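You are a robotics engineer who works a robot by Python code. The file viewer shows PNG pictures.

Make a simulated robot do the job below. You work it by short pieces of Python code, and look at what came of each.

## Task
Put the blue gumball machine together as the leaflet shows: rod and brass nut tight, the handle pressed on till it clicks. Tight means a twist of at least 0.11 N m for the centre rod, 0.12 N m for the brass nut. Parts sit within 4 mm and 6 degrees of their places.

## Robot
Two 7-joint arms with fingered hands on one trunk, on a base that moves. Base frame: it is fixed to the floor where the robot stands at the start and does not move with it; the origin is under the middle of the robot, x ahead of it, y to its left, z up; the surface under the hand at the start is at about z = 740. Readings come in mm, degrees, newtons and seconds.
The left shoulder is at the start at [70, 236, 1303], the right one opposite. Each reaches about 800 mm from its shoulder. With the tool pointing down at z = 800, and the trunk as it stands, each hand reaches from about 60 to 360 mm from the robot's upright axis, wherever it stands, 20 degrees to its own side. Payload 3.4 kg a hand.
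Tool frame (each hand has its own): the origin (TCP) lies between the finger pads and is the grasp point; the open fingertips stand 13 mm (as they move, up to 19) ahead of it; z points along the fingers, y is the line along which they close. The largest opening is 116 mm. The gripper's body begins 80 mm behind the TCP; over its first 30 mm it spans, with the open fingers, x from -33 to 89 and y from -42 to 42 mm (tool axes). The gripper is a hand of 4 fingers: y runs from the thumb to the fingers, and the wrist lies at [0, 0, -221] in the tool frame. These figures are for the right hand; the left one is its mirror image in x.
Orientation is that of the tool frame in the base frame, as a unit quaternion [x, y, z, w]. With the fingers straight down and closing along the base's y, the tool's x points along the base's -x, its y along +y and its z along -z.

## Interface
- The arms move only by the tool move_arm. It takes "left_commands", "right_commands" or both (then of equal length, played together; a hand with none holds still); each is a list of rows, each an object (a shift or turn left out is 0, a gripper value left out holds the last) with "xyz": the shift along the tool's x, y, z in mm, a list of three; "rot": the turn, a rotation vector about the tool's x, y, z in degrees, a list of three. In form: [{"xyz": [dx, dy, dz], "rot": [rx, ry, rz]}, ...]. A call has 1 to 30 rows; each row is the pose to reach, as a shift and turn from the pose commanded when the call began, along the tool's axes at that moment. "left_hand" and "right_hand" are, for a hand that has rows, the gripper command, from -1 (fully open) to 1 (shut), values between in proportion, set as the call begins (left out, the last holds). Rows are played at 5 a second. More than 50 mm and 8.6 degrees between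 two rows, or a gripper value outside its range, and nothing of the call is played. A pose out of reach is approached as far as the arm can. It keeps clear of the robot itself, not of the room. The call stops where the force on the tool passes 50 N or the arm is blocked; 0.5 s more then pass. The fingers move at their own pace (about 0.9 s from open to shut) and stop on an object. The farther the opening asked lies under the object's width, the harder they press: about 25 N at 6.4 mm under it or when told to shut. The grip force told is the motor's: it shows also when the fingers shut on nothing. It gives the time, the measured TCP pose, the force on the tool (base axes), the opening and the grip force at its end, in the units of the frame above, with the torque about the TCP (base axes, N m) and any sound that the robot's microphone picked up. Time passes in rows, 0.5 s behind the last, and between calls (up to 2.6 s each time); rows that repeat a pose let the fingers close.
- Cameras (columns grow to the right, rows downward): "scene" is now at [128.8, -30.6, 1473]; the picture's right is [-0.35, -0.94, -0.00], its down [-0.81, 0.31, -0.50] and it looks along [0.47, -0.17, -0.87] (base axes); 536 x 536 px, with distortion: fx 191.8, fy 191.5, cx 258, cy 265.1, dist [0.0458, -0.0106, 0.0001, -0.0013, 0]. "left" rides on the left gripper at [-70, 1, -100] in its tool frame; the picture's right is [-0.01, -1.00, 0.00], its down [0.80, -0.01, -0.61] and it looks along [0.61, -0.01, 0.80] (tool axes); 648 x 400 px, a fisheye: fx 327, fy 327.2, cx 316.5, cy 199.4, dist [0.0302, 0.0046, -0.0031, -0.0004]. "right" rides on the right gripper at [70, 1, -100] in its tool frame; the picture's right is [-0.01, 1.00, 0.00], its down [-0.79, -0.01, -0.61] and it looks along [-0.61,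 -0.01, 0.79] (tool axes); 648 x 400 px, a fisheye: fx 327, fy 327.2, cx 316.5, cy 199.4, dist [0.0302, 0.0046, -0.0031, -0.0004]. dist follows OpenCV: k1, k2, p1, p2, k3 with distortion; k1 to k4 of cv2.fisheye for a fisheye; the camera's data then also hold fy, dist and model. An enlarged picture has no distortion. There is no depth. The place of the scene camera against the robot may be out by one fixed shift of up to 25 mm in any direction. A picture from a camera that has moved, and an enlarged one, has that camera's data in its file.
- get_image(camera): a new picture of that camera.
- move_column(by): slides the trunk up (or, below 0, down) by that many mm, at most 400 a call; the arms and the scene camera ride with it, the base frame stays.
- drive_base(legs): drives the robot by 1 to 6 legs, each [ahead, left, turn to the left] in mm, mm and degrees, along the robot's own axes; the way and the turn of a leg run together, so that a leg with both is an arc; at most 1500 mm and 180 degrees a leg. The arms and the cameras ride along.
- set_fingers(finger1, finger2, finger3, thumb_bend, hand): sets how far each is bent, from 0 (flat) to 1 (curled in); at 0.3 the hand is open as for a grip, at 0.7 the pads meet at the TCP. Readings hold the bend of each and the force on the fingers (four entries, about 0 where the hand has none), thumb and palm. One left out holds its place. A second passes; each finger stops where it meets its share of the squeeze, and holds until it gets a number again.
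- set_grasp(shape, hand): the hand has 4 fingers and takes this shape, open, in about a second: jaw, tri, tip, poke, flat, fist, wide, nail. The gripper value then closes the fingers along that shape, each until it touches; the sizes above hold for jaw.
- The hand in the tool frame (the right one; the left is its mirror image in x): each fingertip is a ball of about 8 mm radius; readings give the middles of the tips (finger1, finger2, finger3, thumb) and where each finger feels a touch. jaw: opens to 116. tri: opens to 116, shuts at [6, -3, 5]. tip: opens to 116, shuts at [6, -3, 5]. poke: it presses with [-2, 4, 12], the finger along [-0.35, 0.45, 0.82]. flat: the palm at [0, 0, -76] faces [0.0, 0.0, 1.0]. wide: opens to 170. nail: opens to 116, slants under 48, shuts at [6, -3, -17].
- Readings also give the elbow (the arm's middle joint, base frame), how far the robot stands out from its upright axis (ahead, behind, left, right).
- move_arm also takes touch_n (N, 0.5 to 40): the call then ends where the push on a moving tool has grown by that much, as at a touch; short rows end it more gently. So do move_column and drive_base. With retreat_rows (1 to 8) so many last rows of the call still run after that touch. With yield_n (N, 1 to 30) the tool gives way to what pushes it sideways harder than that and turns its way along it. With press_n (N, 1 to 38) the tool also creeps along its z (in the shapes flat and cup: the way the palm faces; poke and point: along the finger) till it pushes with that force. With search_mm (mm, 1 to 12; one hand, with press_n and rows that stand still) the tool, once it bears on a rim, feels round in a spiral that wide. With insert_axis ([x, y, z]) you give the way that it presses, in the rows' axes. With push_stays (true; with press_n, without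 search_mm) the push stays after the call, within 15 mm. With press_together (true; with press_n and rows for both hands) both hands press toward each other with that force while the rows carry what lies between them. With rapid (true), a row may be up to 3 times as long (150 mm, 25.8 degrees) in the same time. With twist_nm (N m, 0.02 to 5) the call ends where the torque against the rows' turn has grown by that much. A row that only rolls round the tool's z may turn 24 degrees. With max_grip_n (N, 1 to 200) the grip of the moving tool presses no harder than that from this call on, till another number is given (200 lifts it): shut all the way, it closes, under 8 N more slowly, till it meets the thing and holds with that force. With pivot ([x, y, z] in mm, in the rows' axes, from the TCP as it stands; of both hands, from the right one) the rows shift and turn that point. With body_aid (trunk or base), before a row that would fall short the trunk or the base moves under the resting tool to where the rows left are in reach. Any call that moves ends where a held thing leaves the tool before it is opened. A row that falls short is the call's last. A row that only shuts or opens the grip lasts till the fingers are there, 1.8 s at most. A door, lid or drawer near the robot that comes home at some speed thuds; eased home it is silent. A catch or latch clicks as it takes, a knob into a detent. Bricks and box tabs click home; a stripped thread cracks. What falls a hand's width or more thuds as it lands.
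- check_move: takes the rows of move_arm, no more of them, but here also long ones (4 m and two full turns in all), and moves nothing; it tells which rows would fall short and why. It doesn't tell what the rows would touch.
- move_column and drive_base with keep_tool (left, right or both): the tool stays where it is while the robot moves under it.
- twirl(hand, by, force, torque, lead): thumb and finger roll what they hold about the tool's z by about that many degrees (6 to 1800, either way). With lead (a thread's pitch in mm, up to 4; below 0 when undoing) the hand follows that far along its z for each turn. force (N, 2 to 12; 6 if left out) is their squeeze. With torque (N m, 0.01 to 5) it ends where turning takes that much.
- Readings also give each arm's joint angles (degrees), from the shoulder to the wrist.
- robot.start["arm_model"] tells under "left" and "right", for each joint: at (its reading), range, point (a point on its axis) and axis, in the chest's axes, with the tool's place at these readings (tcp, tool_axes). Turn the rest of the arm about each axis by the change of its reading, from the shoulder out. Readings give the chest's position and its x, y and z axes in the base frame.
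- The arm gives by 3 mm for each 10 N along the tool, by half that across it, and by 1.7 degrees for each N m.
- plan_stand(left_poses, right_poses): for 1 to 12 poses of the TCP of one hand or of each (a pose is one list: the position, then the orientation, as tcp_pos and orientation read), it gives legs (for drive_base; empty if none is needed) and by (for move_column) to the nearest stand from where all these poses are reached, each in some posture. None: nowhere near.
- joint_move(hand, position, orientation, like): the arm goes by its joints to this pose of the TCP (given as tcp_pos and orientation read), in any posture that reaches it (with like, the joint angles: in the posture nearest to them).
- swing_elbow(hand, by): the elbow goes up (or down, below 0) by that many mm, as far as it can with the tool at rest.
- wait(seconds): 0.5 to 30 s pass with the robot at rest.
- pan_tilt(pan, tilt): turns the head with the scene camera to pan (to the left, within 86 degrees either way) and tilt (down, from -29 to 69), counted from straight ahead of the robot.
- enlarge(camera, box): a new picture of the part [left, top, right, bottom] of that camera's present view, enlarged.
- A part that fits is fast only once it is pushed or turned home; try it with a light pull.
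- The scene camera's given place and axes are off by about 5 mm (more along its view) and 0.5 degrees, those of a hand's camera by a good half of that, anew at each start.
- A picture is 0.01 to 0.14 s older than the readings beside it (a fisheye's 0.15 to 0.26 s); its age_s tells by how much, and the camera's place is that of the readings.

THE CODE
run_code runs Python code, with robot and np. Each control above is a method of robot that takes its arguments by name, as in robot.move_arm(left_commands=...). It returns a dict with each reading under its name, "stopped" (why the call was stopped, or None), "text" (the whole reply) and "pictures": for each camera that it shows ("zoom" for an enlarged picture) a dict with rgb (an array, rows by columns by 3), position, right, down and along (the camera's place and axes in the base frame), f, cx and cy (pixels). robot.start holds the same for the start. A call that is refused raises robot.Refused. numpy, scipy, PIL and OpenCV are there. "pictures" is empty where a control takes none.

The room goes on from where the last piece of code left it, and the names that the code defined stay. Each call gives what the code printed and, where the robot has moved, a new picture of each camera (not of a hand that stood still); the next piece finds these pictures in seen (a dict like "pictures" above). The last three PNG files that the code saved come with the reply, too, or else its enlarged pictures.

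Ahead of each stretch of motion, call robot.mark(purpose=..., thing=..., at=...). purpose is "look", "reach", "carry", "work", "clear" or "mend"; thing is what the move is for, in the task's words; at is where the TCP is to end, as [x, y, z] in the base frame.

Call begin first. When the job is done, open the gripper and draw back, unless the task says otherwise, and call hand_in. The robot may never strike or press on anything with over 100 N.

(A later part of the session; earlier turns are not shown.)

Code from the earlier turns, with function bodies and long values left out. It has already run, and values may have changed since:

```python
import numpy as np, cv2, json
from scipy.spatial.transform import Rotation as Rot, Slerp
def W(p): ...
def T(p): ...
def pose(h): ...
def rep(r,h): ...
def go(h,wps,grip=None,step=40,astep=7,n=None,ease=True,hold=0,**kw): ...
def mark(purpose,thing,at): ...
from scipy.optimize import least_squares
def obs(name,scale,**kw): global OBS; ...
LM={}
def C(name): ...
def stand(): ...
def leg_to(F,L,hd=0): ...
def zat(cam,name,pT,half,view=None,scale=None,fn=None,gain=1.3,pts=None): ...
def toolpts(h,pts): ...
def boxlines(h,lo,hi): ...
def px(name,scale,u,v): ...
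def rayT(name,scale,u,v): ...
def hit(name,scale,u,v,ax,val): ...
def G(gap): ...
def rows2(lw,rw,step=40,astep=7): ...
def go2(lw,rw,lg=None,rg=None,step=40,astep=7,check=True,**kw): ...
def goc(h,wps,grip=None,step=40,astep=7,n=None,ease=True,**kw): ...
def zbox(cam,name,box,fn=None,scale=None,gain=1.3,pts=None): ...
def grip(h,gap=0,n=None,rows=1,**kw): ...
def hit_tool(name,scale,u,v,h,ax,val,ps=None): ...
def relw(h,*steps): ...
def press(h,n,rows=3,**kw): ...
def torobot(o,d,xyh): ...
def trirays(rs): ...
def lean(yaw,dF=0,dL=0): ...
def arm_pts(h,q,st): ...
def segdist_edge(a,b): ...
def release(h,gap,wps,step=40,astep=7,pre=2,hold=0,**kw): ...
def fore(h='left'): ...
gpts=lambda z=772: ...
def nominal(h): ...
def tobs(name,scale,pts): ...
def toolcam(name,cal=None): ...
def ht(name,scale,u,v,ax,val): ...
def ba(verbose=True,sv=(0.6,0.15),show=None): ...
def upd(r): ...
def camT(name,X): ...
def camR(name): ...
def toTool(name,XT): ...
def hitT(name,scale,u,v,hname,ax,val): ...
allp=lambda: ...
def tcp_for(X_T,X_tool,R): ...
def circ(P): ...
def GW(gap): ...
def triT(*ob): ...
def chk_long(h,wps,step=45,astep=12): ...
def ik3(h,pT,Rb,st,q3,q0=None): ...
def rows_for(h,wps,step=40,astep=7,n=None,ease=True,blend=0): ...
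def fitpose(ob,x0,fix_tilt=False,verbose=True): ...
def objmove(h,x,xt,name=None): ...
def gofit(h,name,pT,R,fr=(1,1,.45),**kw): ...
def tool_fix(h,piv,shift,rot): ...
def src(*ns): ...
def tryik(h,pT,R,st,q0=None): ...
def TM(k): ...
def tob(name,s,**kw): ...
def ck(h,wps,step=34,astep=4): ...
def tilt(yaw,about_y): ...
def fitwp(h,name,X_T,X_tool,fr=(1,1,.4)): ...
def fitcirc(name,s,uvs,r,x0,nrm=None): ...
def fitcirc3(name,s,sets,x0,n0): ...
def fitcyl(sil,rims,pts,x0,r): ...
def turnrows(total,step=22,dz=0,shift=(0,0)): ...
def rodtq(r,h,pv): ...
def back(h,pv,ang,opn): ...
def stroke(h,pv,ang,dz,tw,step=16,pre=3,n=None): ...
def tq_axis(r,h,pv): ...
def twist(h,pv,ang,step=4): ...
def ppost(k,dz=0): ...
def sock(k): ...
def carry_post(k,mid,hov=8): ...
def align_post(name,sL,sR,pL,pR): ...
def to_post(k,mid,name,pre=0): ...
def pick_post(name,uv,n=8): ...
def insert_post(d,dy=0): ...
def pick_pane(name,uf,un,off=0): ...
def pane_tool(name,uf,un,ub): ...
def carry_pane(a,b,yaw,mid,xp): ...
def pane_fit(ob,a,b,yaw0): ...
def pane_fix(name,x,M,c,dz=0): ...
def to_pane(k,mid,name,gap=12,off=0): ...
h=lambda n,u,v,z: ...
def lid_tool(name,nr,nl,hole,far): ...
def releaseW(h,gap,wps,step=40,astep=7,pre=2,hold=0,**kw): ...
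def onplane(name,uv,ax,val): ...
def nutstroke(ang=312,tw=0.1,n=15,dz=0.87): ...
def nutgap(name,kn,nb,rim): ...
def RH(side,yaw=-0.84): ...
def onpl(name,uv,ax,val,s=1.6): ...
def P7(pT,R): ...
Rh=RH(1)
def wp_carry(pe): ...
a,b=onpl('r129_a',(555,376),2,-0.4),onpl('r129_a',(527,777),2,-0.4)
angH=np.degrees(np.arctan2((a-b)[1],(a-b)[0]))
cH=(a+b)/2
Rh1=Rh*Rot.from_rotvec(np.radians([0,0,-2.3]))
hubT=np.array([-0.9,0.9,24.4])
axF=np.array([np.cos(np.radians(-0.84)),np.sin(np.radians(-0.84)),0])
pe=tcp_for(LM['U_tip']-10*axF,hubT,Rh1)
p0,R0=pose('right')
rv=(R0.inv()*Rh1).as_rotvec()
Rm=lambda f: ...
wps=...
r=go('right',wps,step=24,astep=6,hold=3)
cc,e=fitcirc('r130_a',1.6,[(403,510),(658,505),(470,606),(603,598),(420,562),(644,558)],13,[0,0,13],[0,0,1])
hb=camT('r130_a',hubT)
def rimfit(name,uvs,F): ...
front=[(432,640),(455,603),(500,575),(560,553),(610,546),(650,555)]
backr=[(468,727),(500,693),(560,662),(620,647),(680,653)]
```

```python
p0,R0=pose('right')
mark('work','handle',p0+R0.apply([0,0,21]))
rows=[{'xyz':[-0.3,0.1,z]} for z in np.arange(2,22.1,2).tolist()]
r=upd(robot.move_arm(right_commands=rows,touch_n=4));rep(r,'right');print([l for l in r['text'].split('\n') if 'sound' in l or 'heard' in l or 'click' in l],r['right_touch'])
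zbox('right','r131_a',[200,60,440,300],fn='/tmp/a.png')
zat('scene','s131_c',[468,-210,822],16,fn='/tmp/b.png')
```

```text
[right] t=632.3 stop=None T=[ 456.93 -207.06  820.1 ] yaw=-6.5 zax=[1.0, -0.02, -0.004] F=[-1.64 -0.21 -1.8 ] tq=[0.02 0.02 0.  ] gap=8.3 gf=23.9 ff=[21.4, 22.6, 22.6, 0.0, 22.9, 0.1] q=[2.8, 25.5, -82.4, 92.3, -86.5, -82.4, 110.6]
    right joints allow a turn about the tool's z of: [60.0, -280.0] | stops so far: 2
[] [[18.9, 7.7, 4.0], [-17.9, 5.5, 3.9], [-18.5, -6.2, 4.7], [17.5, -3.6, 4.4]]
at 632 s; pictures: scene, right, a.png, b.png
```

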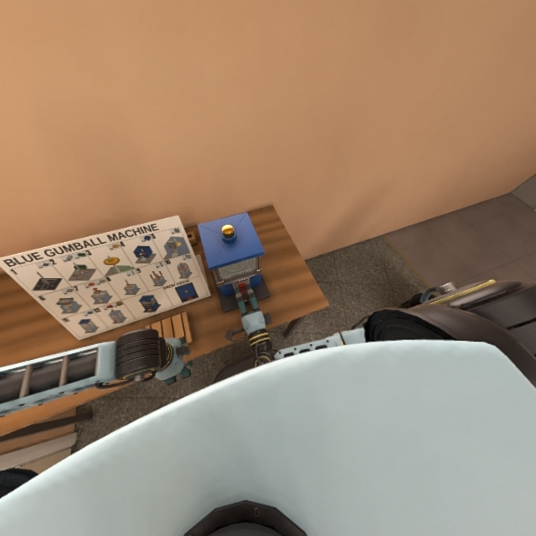

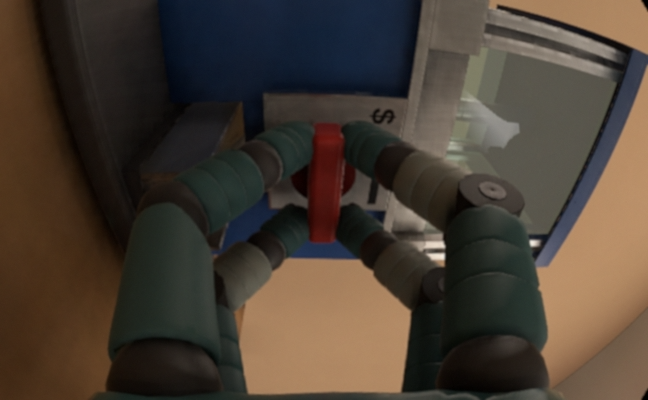

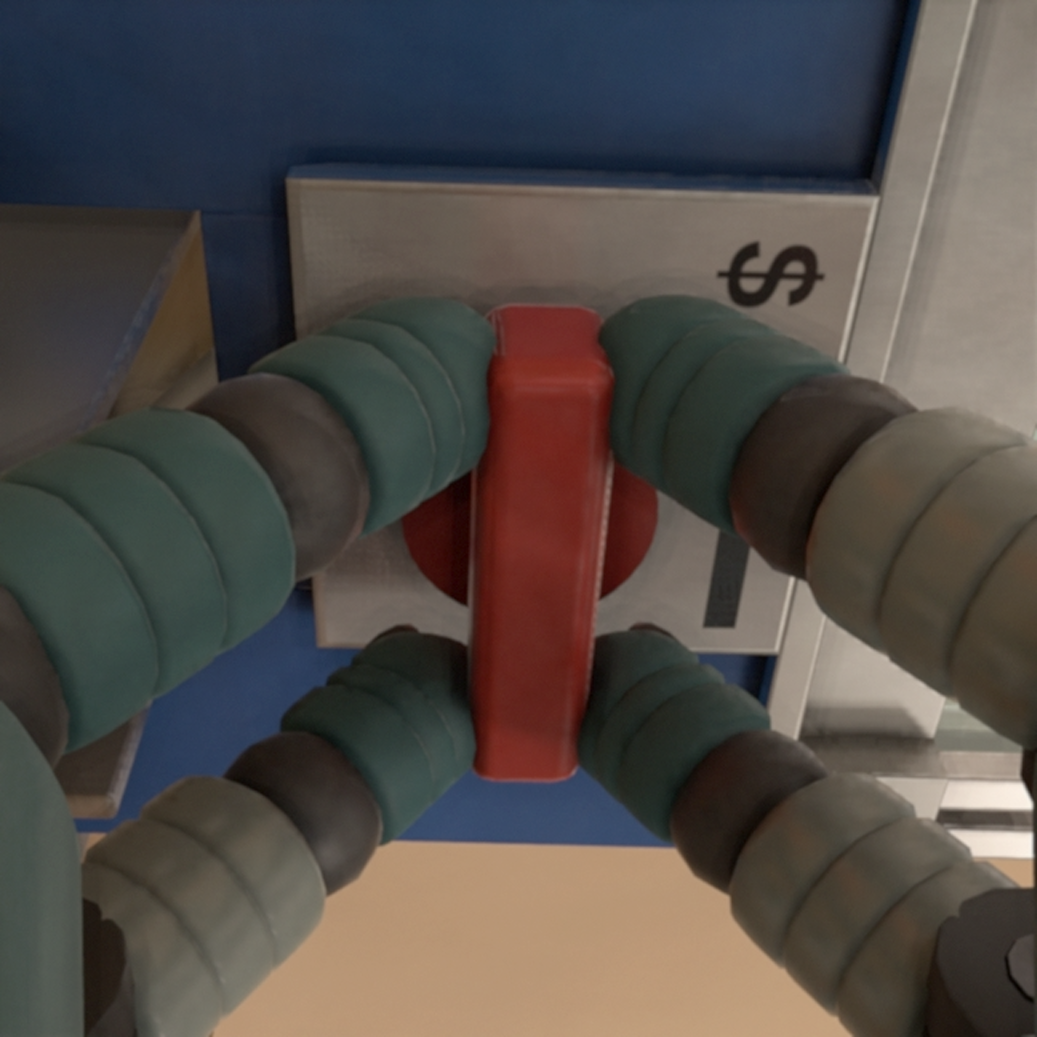

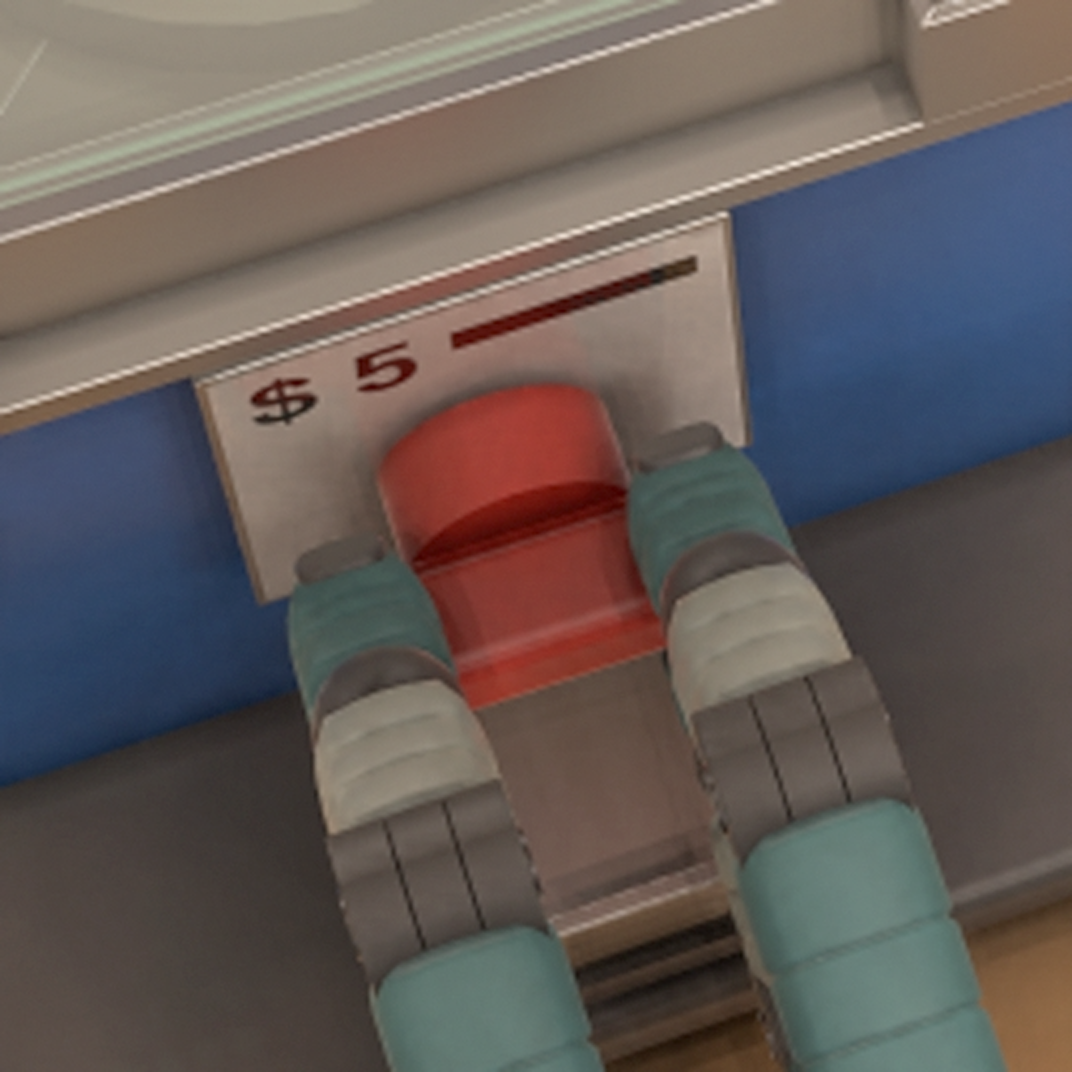

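```python
rows=[{'xyz':[0,0,z]} for z in np.arange(1,8.1,1).tolist()]
r=upd(robot.move_arm(right_commands=rows,touch_n=14));rep(r,'right')
print([l for l in r['text'].split('\n') if not l.startswith(('left','right_','chest','robot','stands','trunk','head'))],r['right_touch'])
zbox('right','r132_a',[200,60,440,300],fn='/tmp/a.png')
zat('scene','s132_c',[468,-210,822],16,fn='/tmp/b.png')
```

```text
[right] t=634.0 stop=None T=[ 459.33 -208.81  819.6 ] yaw=3.4 zax=[1.0, -0.02, 0.003] F=[-12.33  -0.3   -2.6 ] tq=[0.02 0.04 0.03] gap=8.9 gf=24.0 ff=[23.0, 24.0, 25.6, 0.0, 24.4, 0.0] q=[4.4, 25.5, -83.7, 91.4, -85.5, -83.0, 111.2]
    right joints allow a turn about the tool's z of: [60.0, -280.0] | heard: snap | stops so far: 2
['t: 634.0', "right joints allow a turn about the tool's z of: [60.0, -280.0]", 'heard: snap', 'stops so far: 2'] [[18.7, 6.8, 3.3], [-18.0, 6.5, 3.8], [-18.9, -5.7, 4.0], [18.1, -5.5, 4.0]]
at 634 s; pictures: scene, a.png, b.png
```

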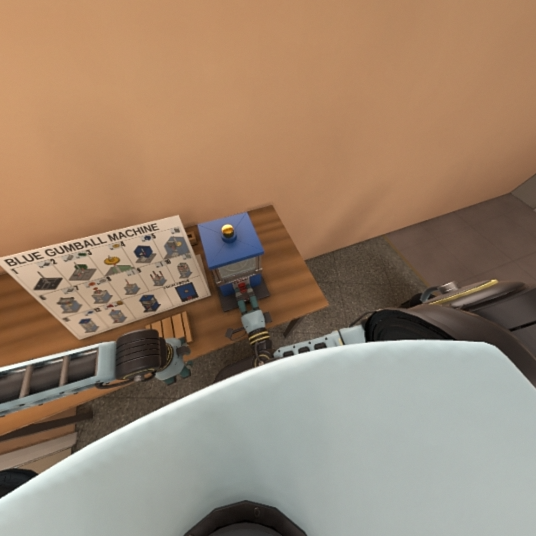

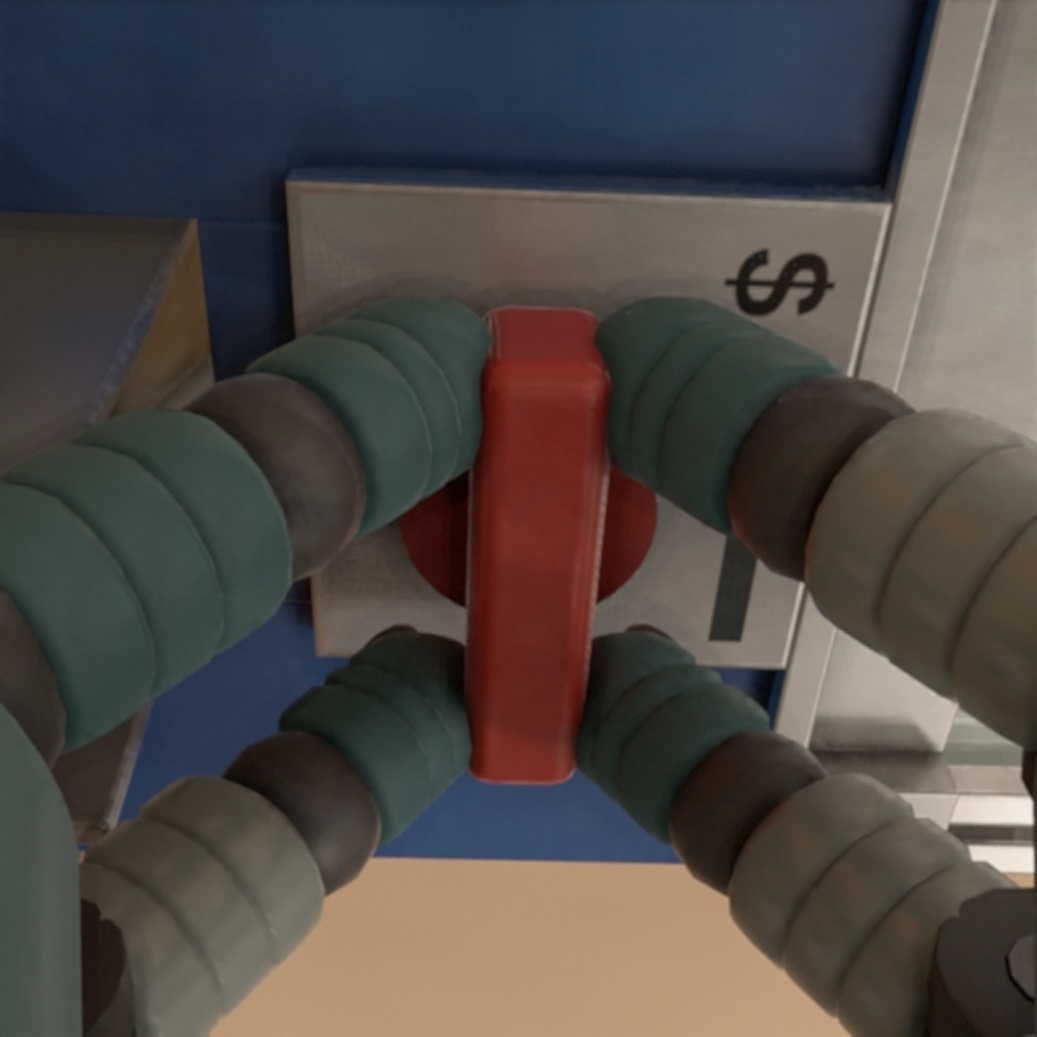

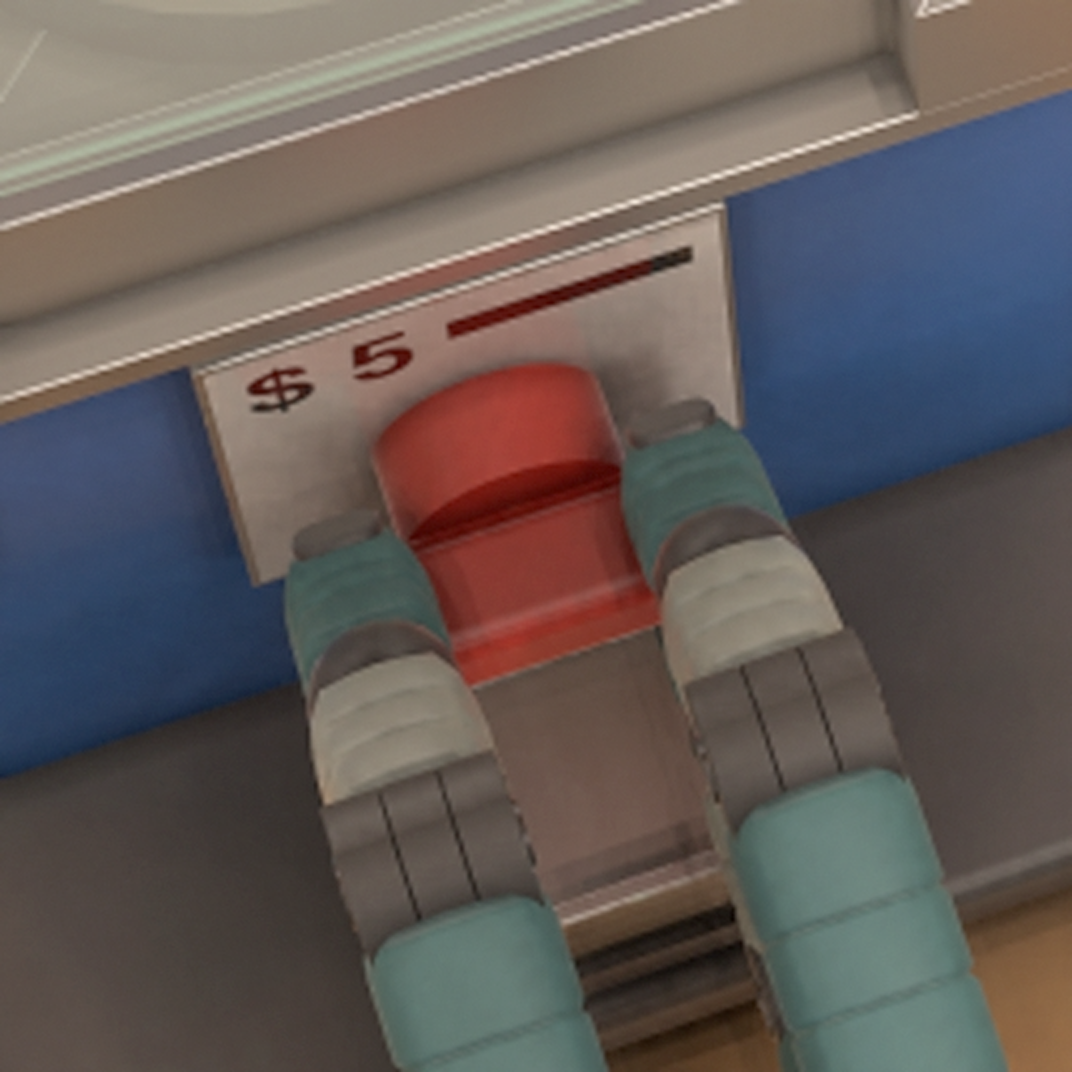

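```python
rows=[{'xyz':[0,0,-z]} for z in (3,6,8.5,10.5,11.5,11.5,11.5)]
r=upd(robot.move_arm(right_commands=rows));rep(r,'right');print(T(np.array(r['right_mean force'])))
zbox('right','r133_a',[200,60,440,300],fn='/tmp/a.png')
zat('scene','s133_c',[468,-210,822],16,fn='/tmp/b.png')
```

```text
[right] t=635.5 stop=None T=[ 456.3 -207.1  819.7] yaw=0.8 zax=[1.0, -0.022, 0.002] F=[ 4.68 -2.36 -3.4 ] tq=[0.01 0.06 0.06] gap=8.9 gf=24.0 ff=[21.2, 22.3, 24.1, 0.0, 22.9, 0.1] q=[3.9, 25.5, -83.9, 91.8, -86.0, -83.6, 110.9]
    right joints allow a turn about the tool's z of: [60.0, -280.0] | stops so far: 2
[ 4.25 -1.03 -3.07]
at 636 s; pictures: scene, a.png, b.png
```

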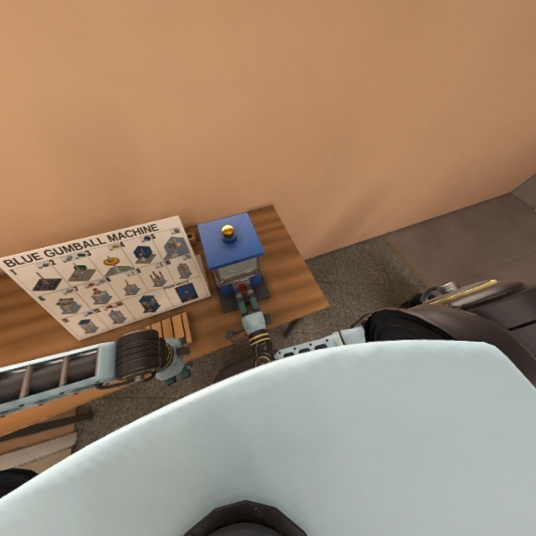

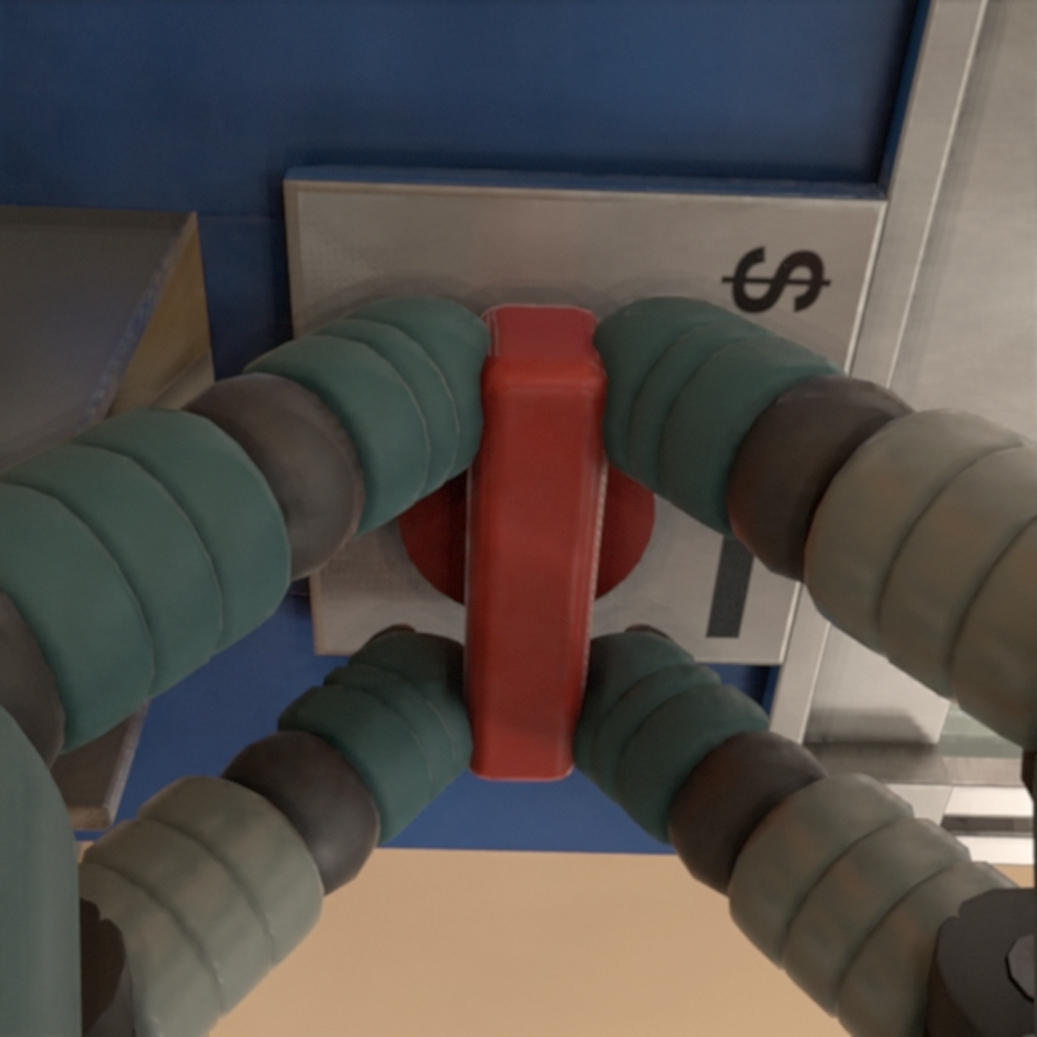

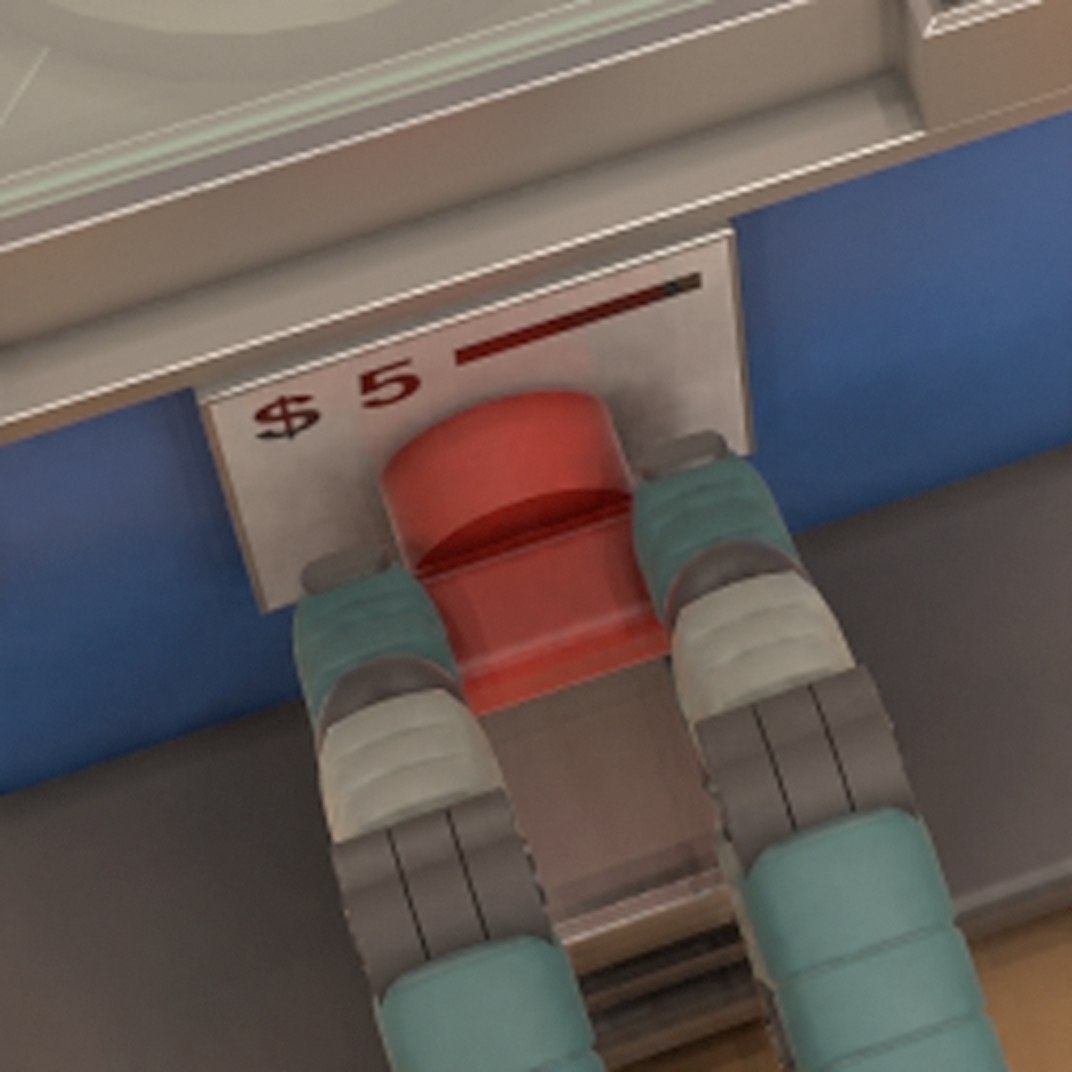

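```python
p0,R0=pose('right')
wps=[(p0+R0.apply([0,0,-20]),R0),(p0+R0.apply([0,0,-55])+[0,0,4],R0),(p0+R0.apply([0,0,-100])+W([0,-15,25]),R0)]
mark('clear','handle',wps[-1][0])
r=releaseW('right',14,wps,step=16,pre=2)
zbox('right','r134_a',[130,0,510,300],fn='/tmp/a.png')
zat('scene','s134_c',[468,-210,822],18,fn='/tmp/b.png')
zat('scene','s134_a',[520,-210,870],62,fn='/tmp/c.png')
```

```text
[right] t=639.2 stop=None T=[ 356.19 -221.22  844.9 ] yaw=1.6 zax=[1.0, -0.019, 0.002] F=[ 0.27 -0.43  0.5 ] tq=[ 0.05 -0.01  0.01] gap=14.6 gf=0.2 ff=[0.0, 0.0, 0.1, 0.0, 0.1, 0.0] q=[-6.0, 31.0, -89.6, 100.8, -95.3, -92.8, 107.7]
    right joints allow a turn about the tool's z of: [60.0, -280.0] | stops so far: 2
at 639 s; pictures: scene, right, a.png, b.png, c.png
```

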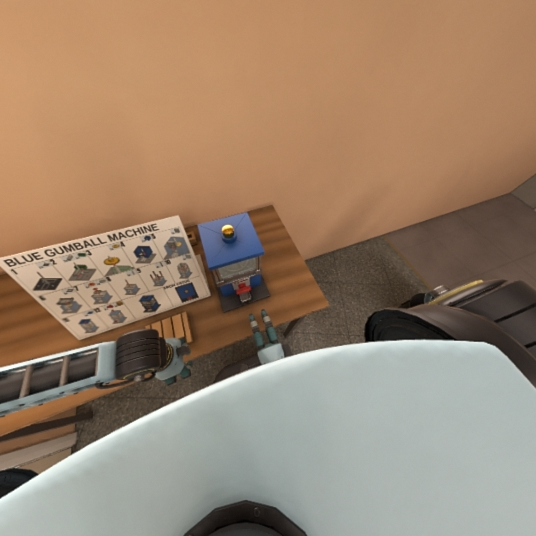

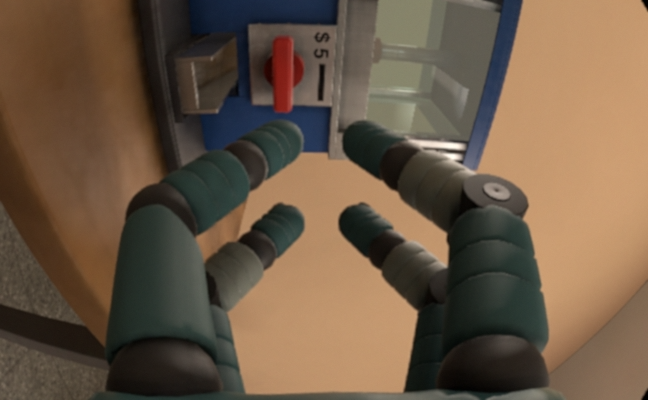

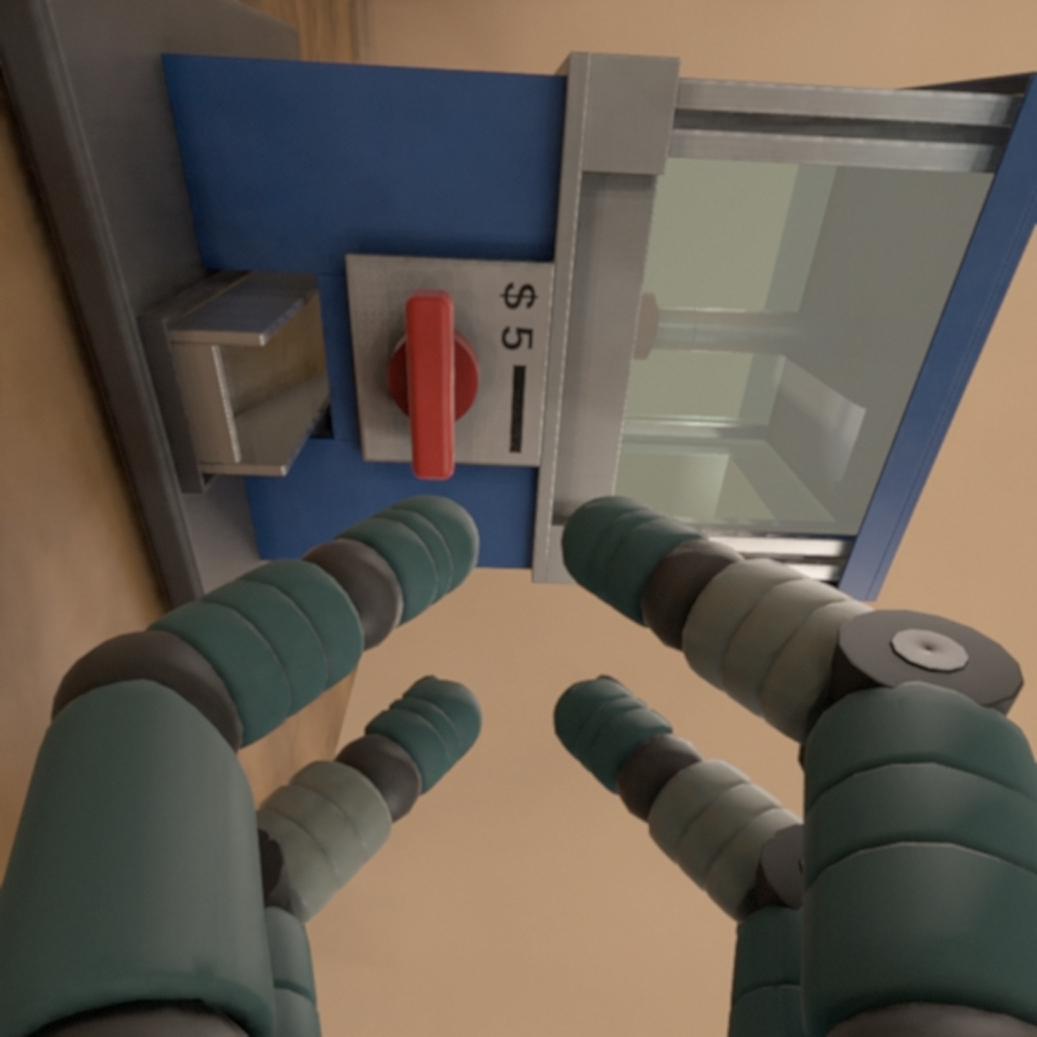

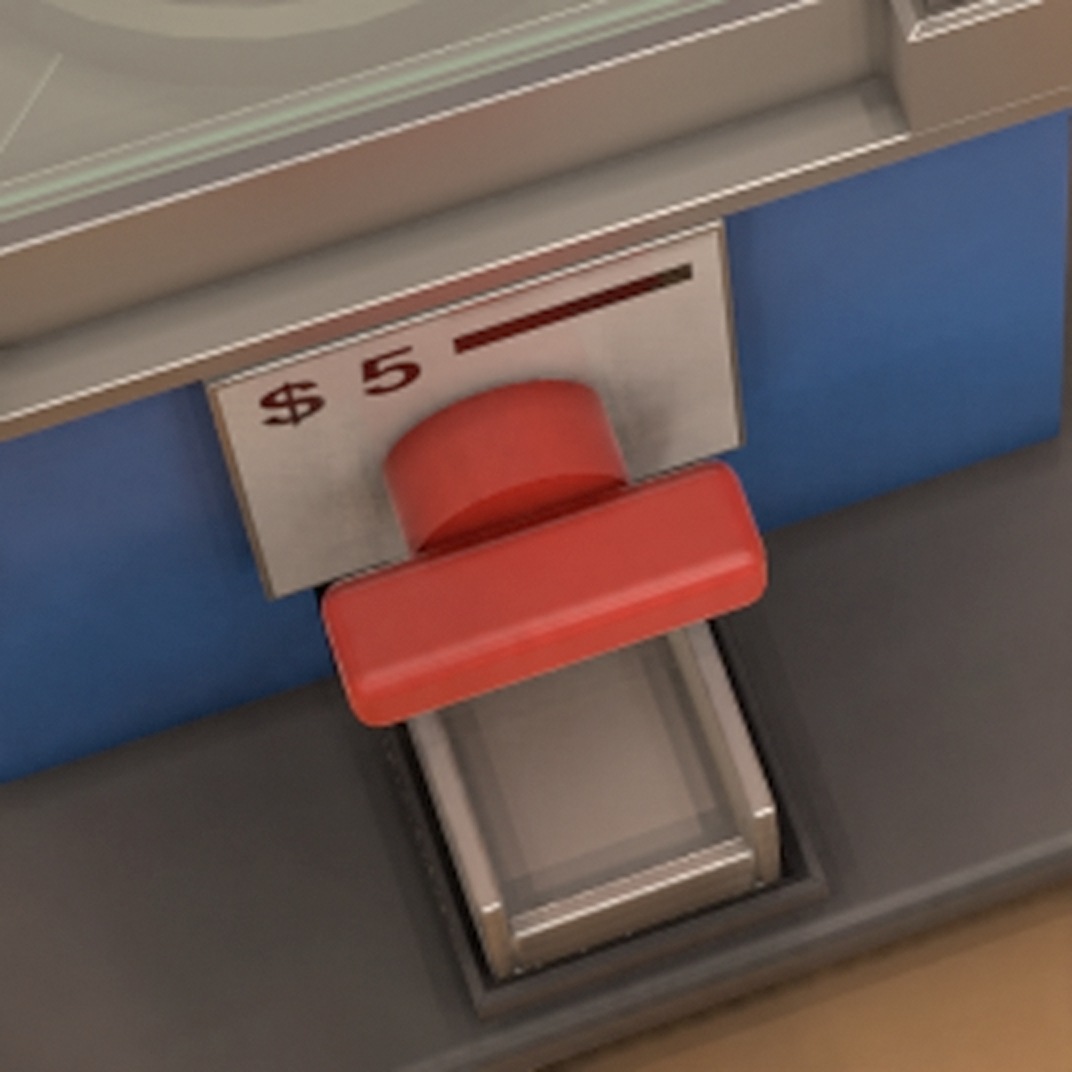

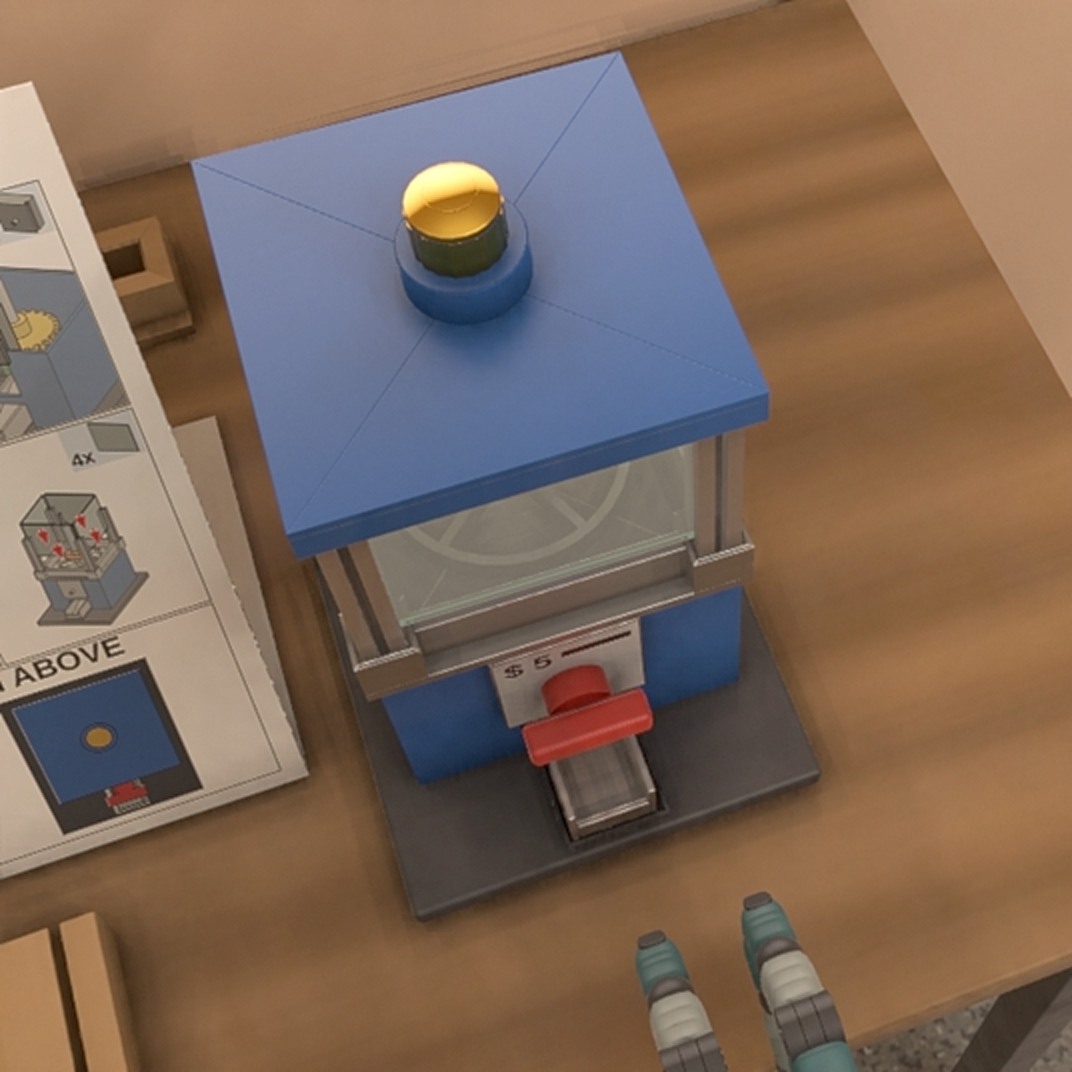

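```python
obs('s134_a',2,pl_nl=(418,917),pl_nr=(821,773))
obs('r134_a',1.6,SNL_nl=(680,58),SNL_nr=(664,175),U_cl=(264,340),U_cr=(282,470))
obs('s134_c',2,U_cl=(491,907),U_cr=(764,812))
ba(sv=(1.1,0.15),verbose=False)
xL=fitpose([('s134_a',2,(286,535),[-75,75,0]),('s134_a',2,(769,392),[-75,-75,0]),('s134_a',2,(191,161),[75,75,0]),('s134_a',2,(620,52),[75,-75,0])],[557,-210,983])
a=triT(('r134_a',1.6,(430,300)),('s134_c',2,(366,705)));b=triT(('r134_a',1.6,(433,478)),('s134_c',2,(766,582)));print(a,b)
a_,b_=hit('r134_a',1.6,430,300,0,457.5),hit('r134_a',1.6,433,478,0,456.8);print(a_.round(1),b_.round(1),'bar tilt',np.degrees(np.arctan2(a_[2]-b_[2],a_[1]-b_[1])).round(1))
zbox('scene','s135_t',[0,170,340,440],fn='/tmp/a.png')
zat('scene','s135_l',[545,40,800],30,fn='/tmp/b.png')
```

```text
pose [ 556.99 -210.08  983.44   -0.13    0.06   -1.06] res [0.2 0.2 0.2 0.1]
(array([ 456.2, -185.4,  821. ]), [0.3, 0.3]) (array([ 454.6, -231.5,  820.8]), [0.0, 0.0])
[ 457.5 -185.3  820.9] [ 456.8 -232.5  820.6] bar tilt 0.4
at 639 s; pictures: a.png, b.png
```

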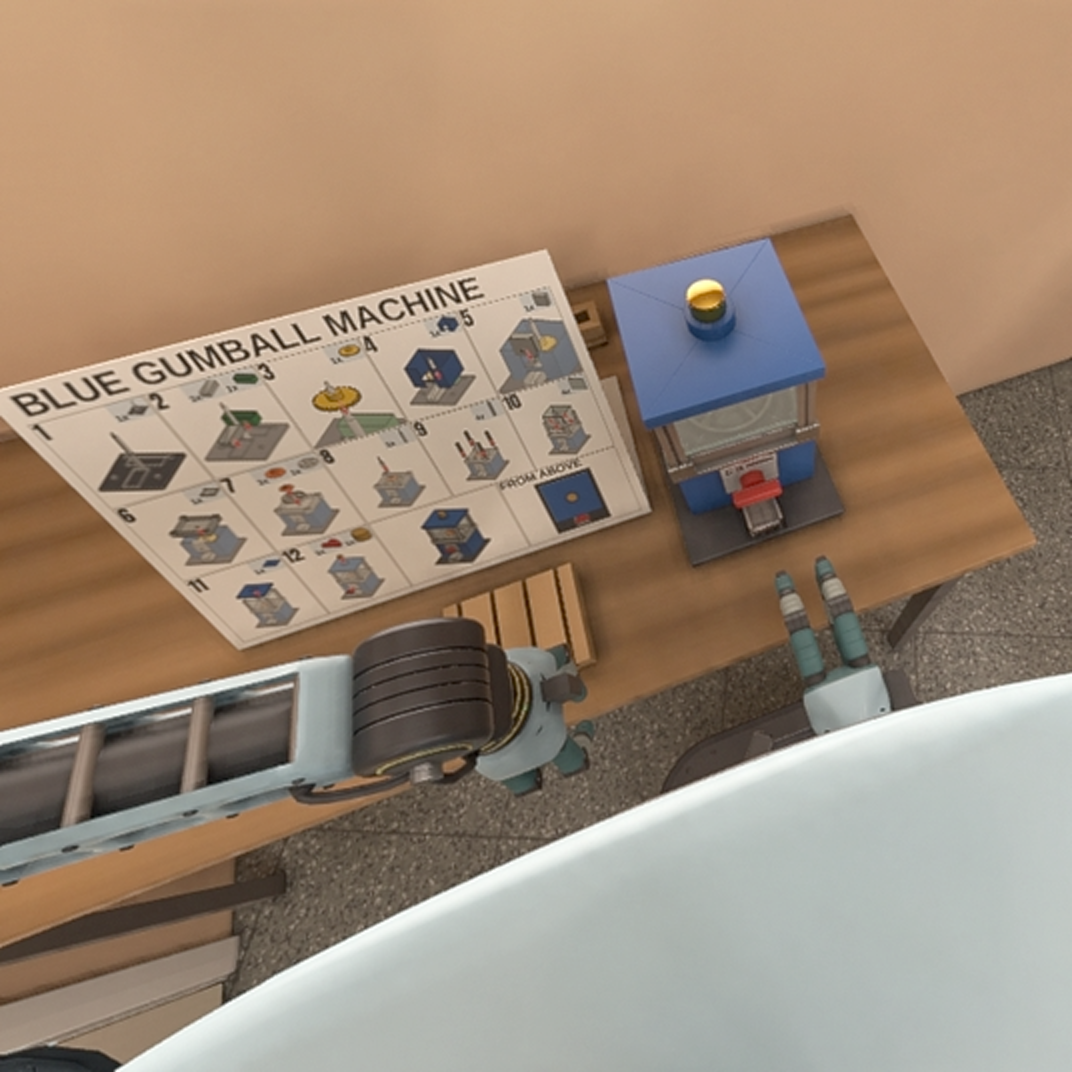

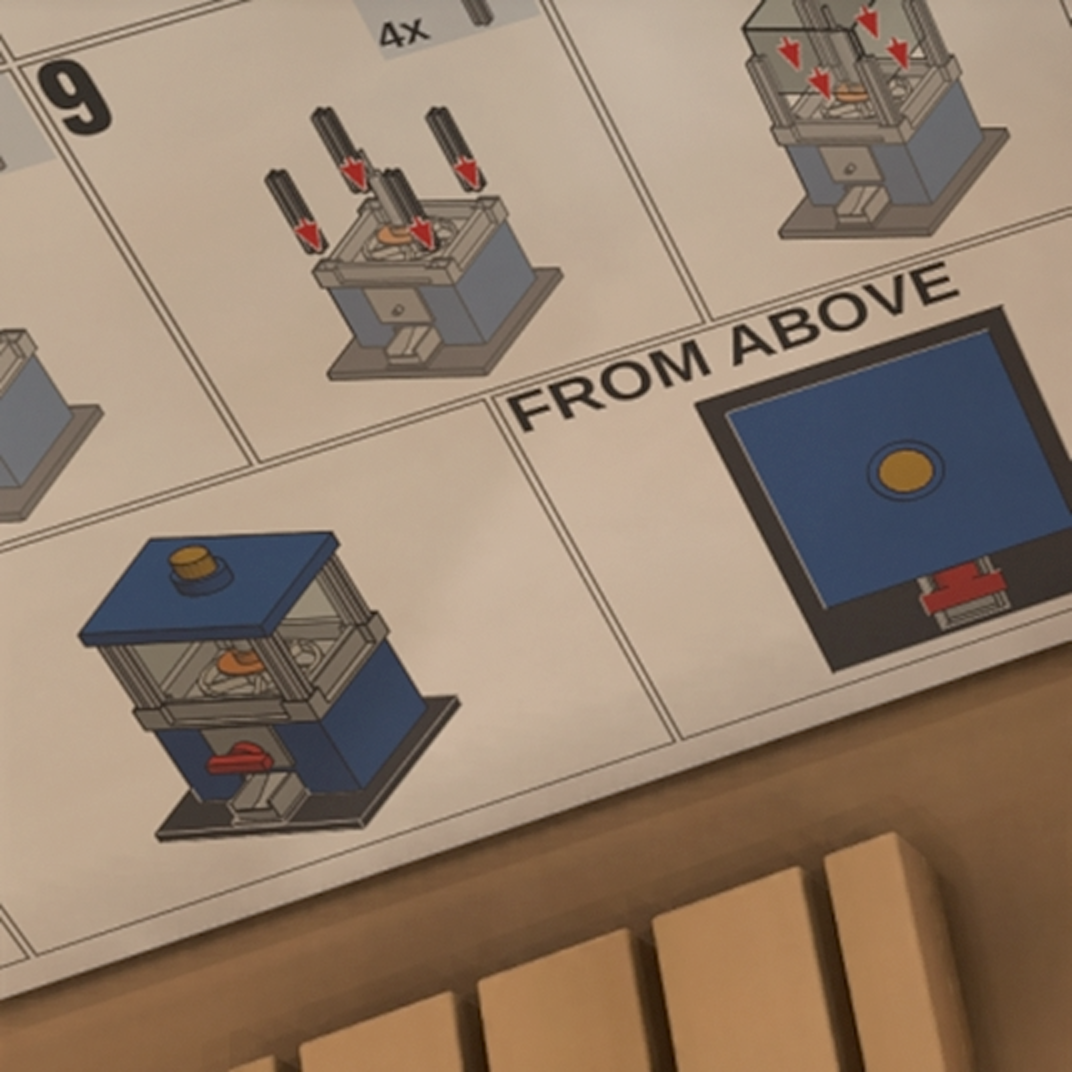

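Request:
hand_in()

```text
Handed in.
```

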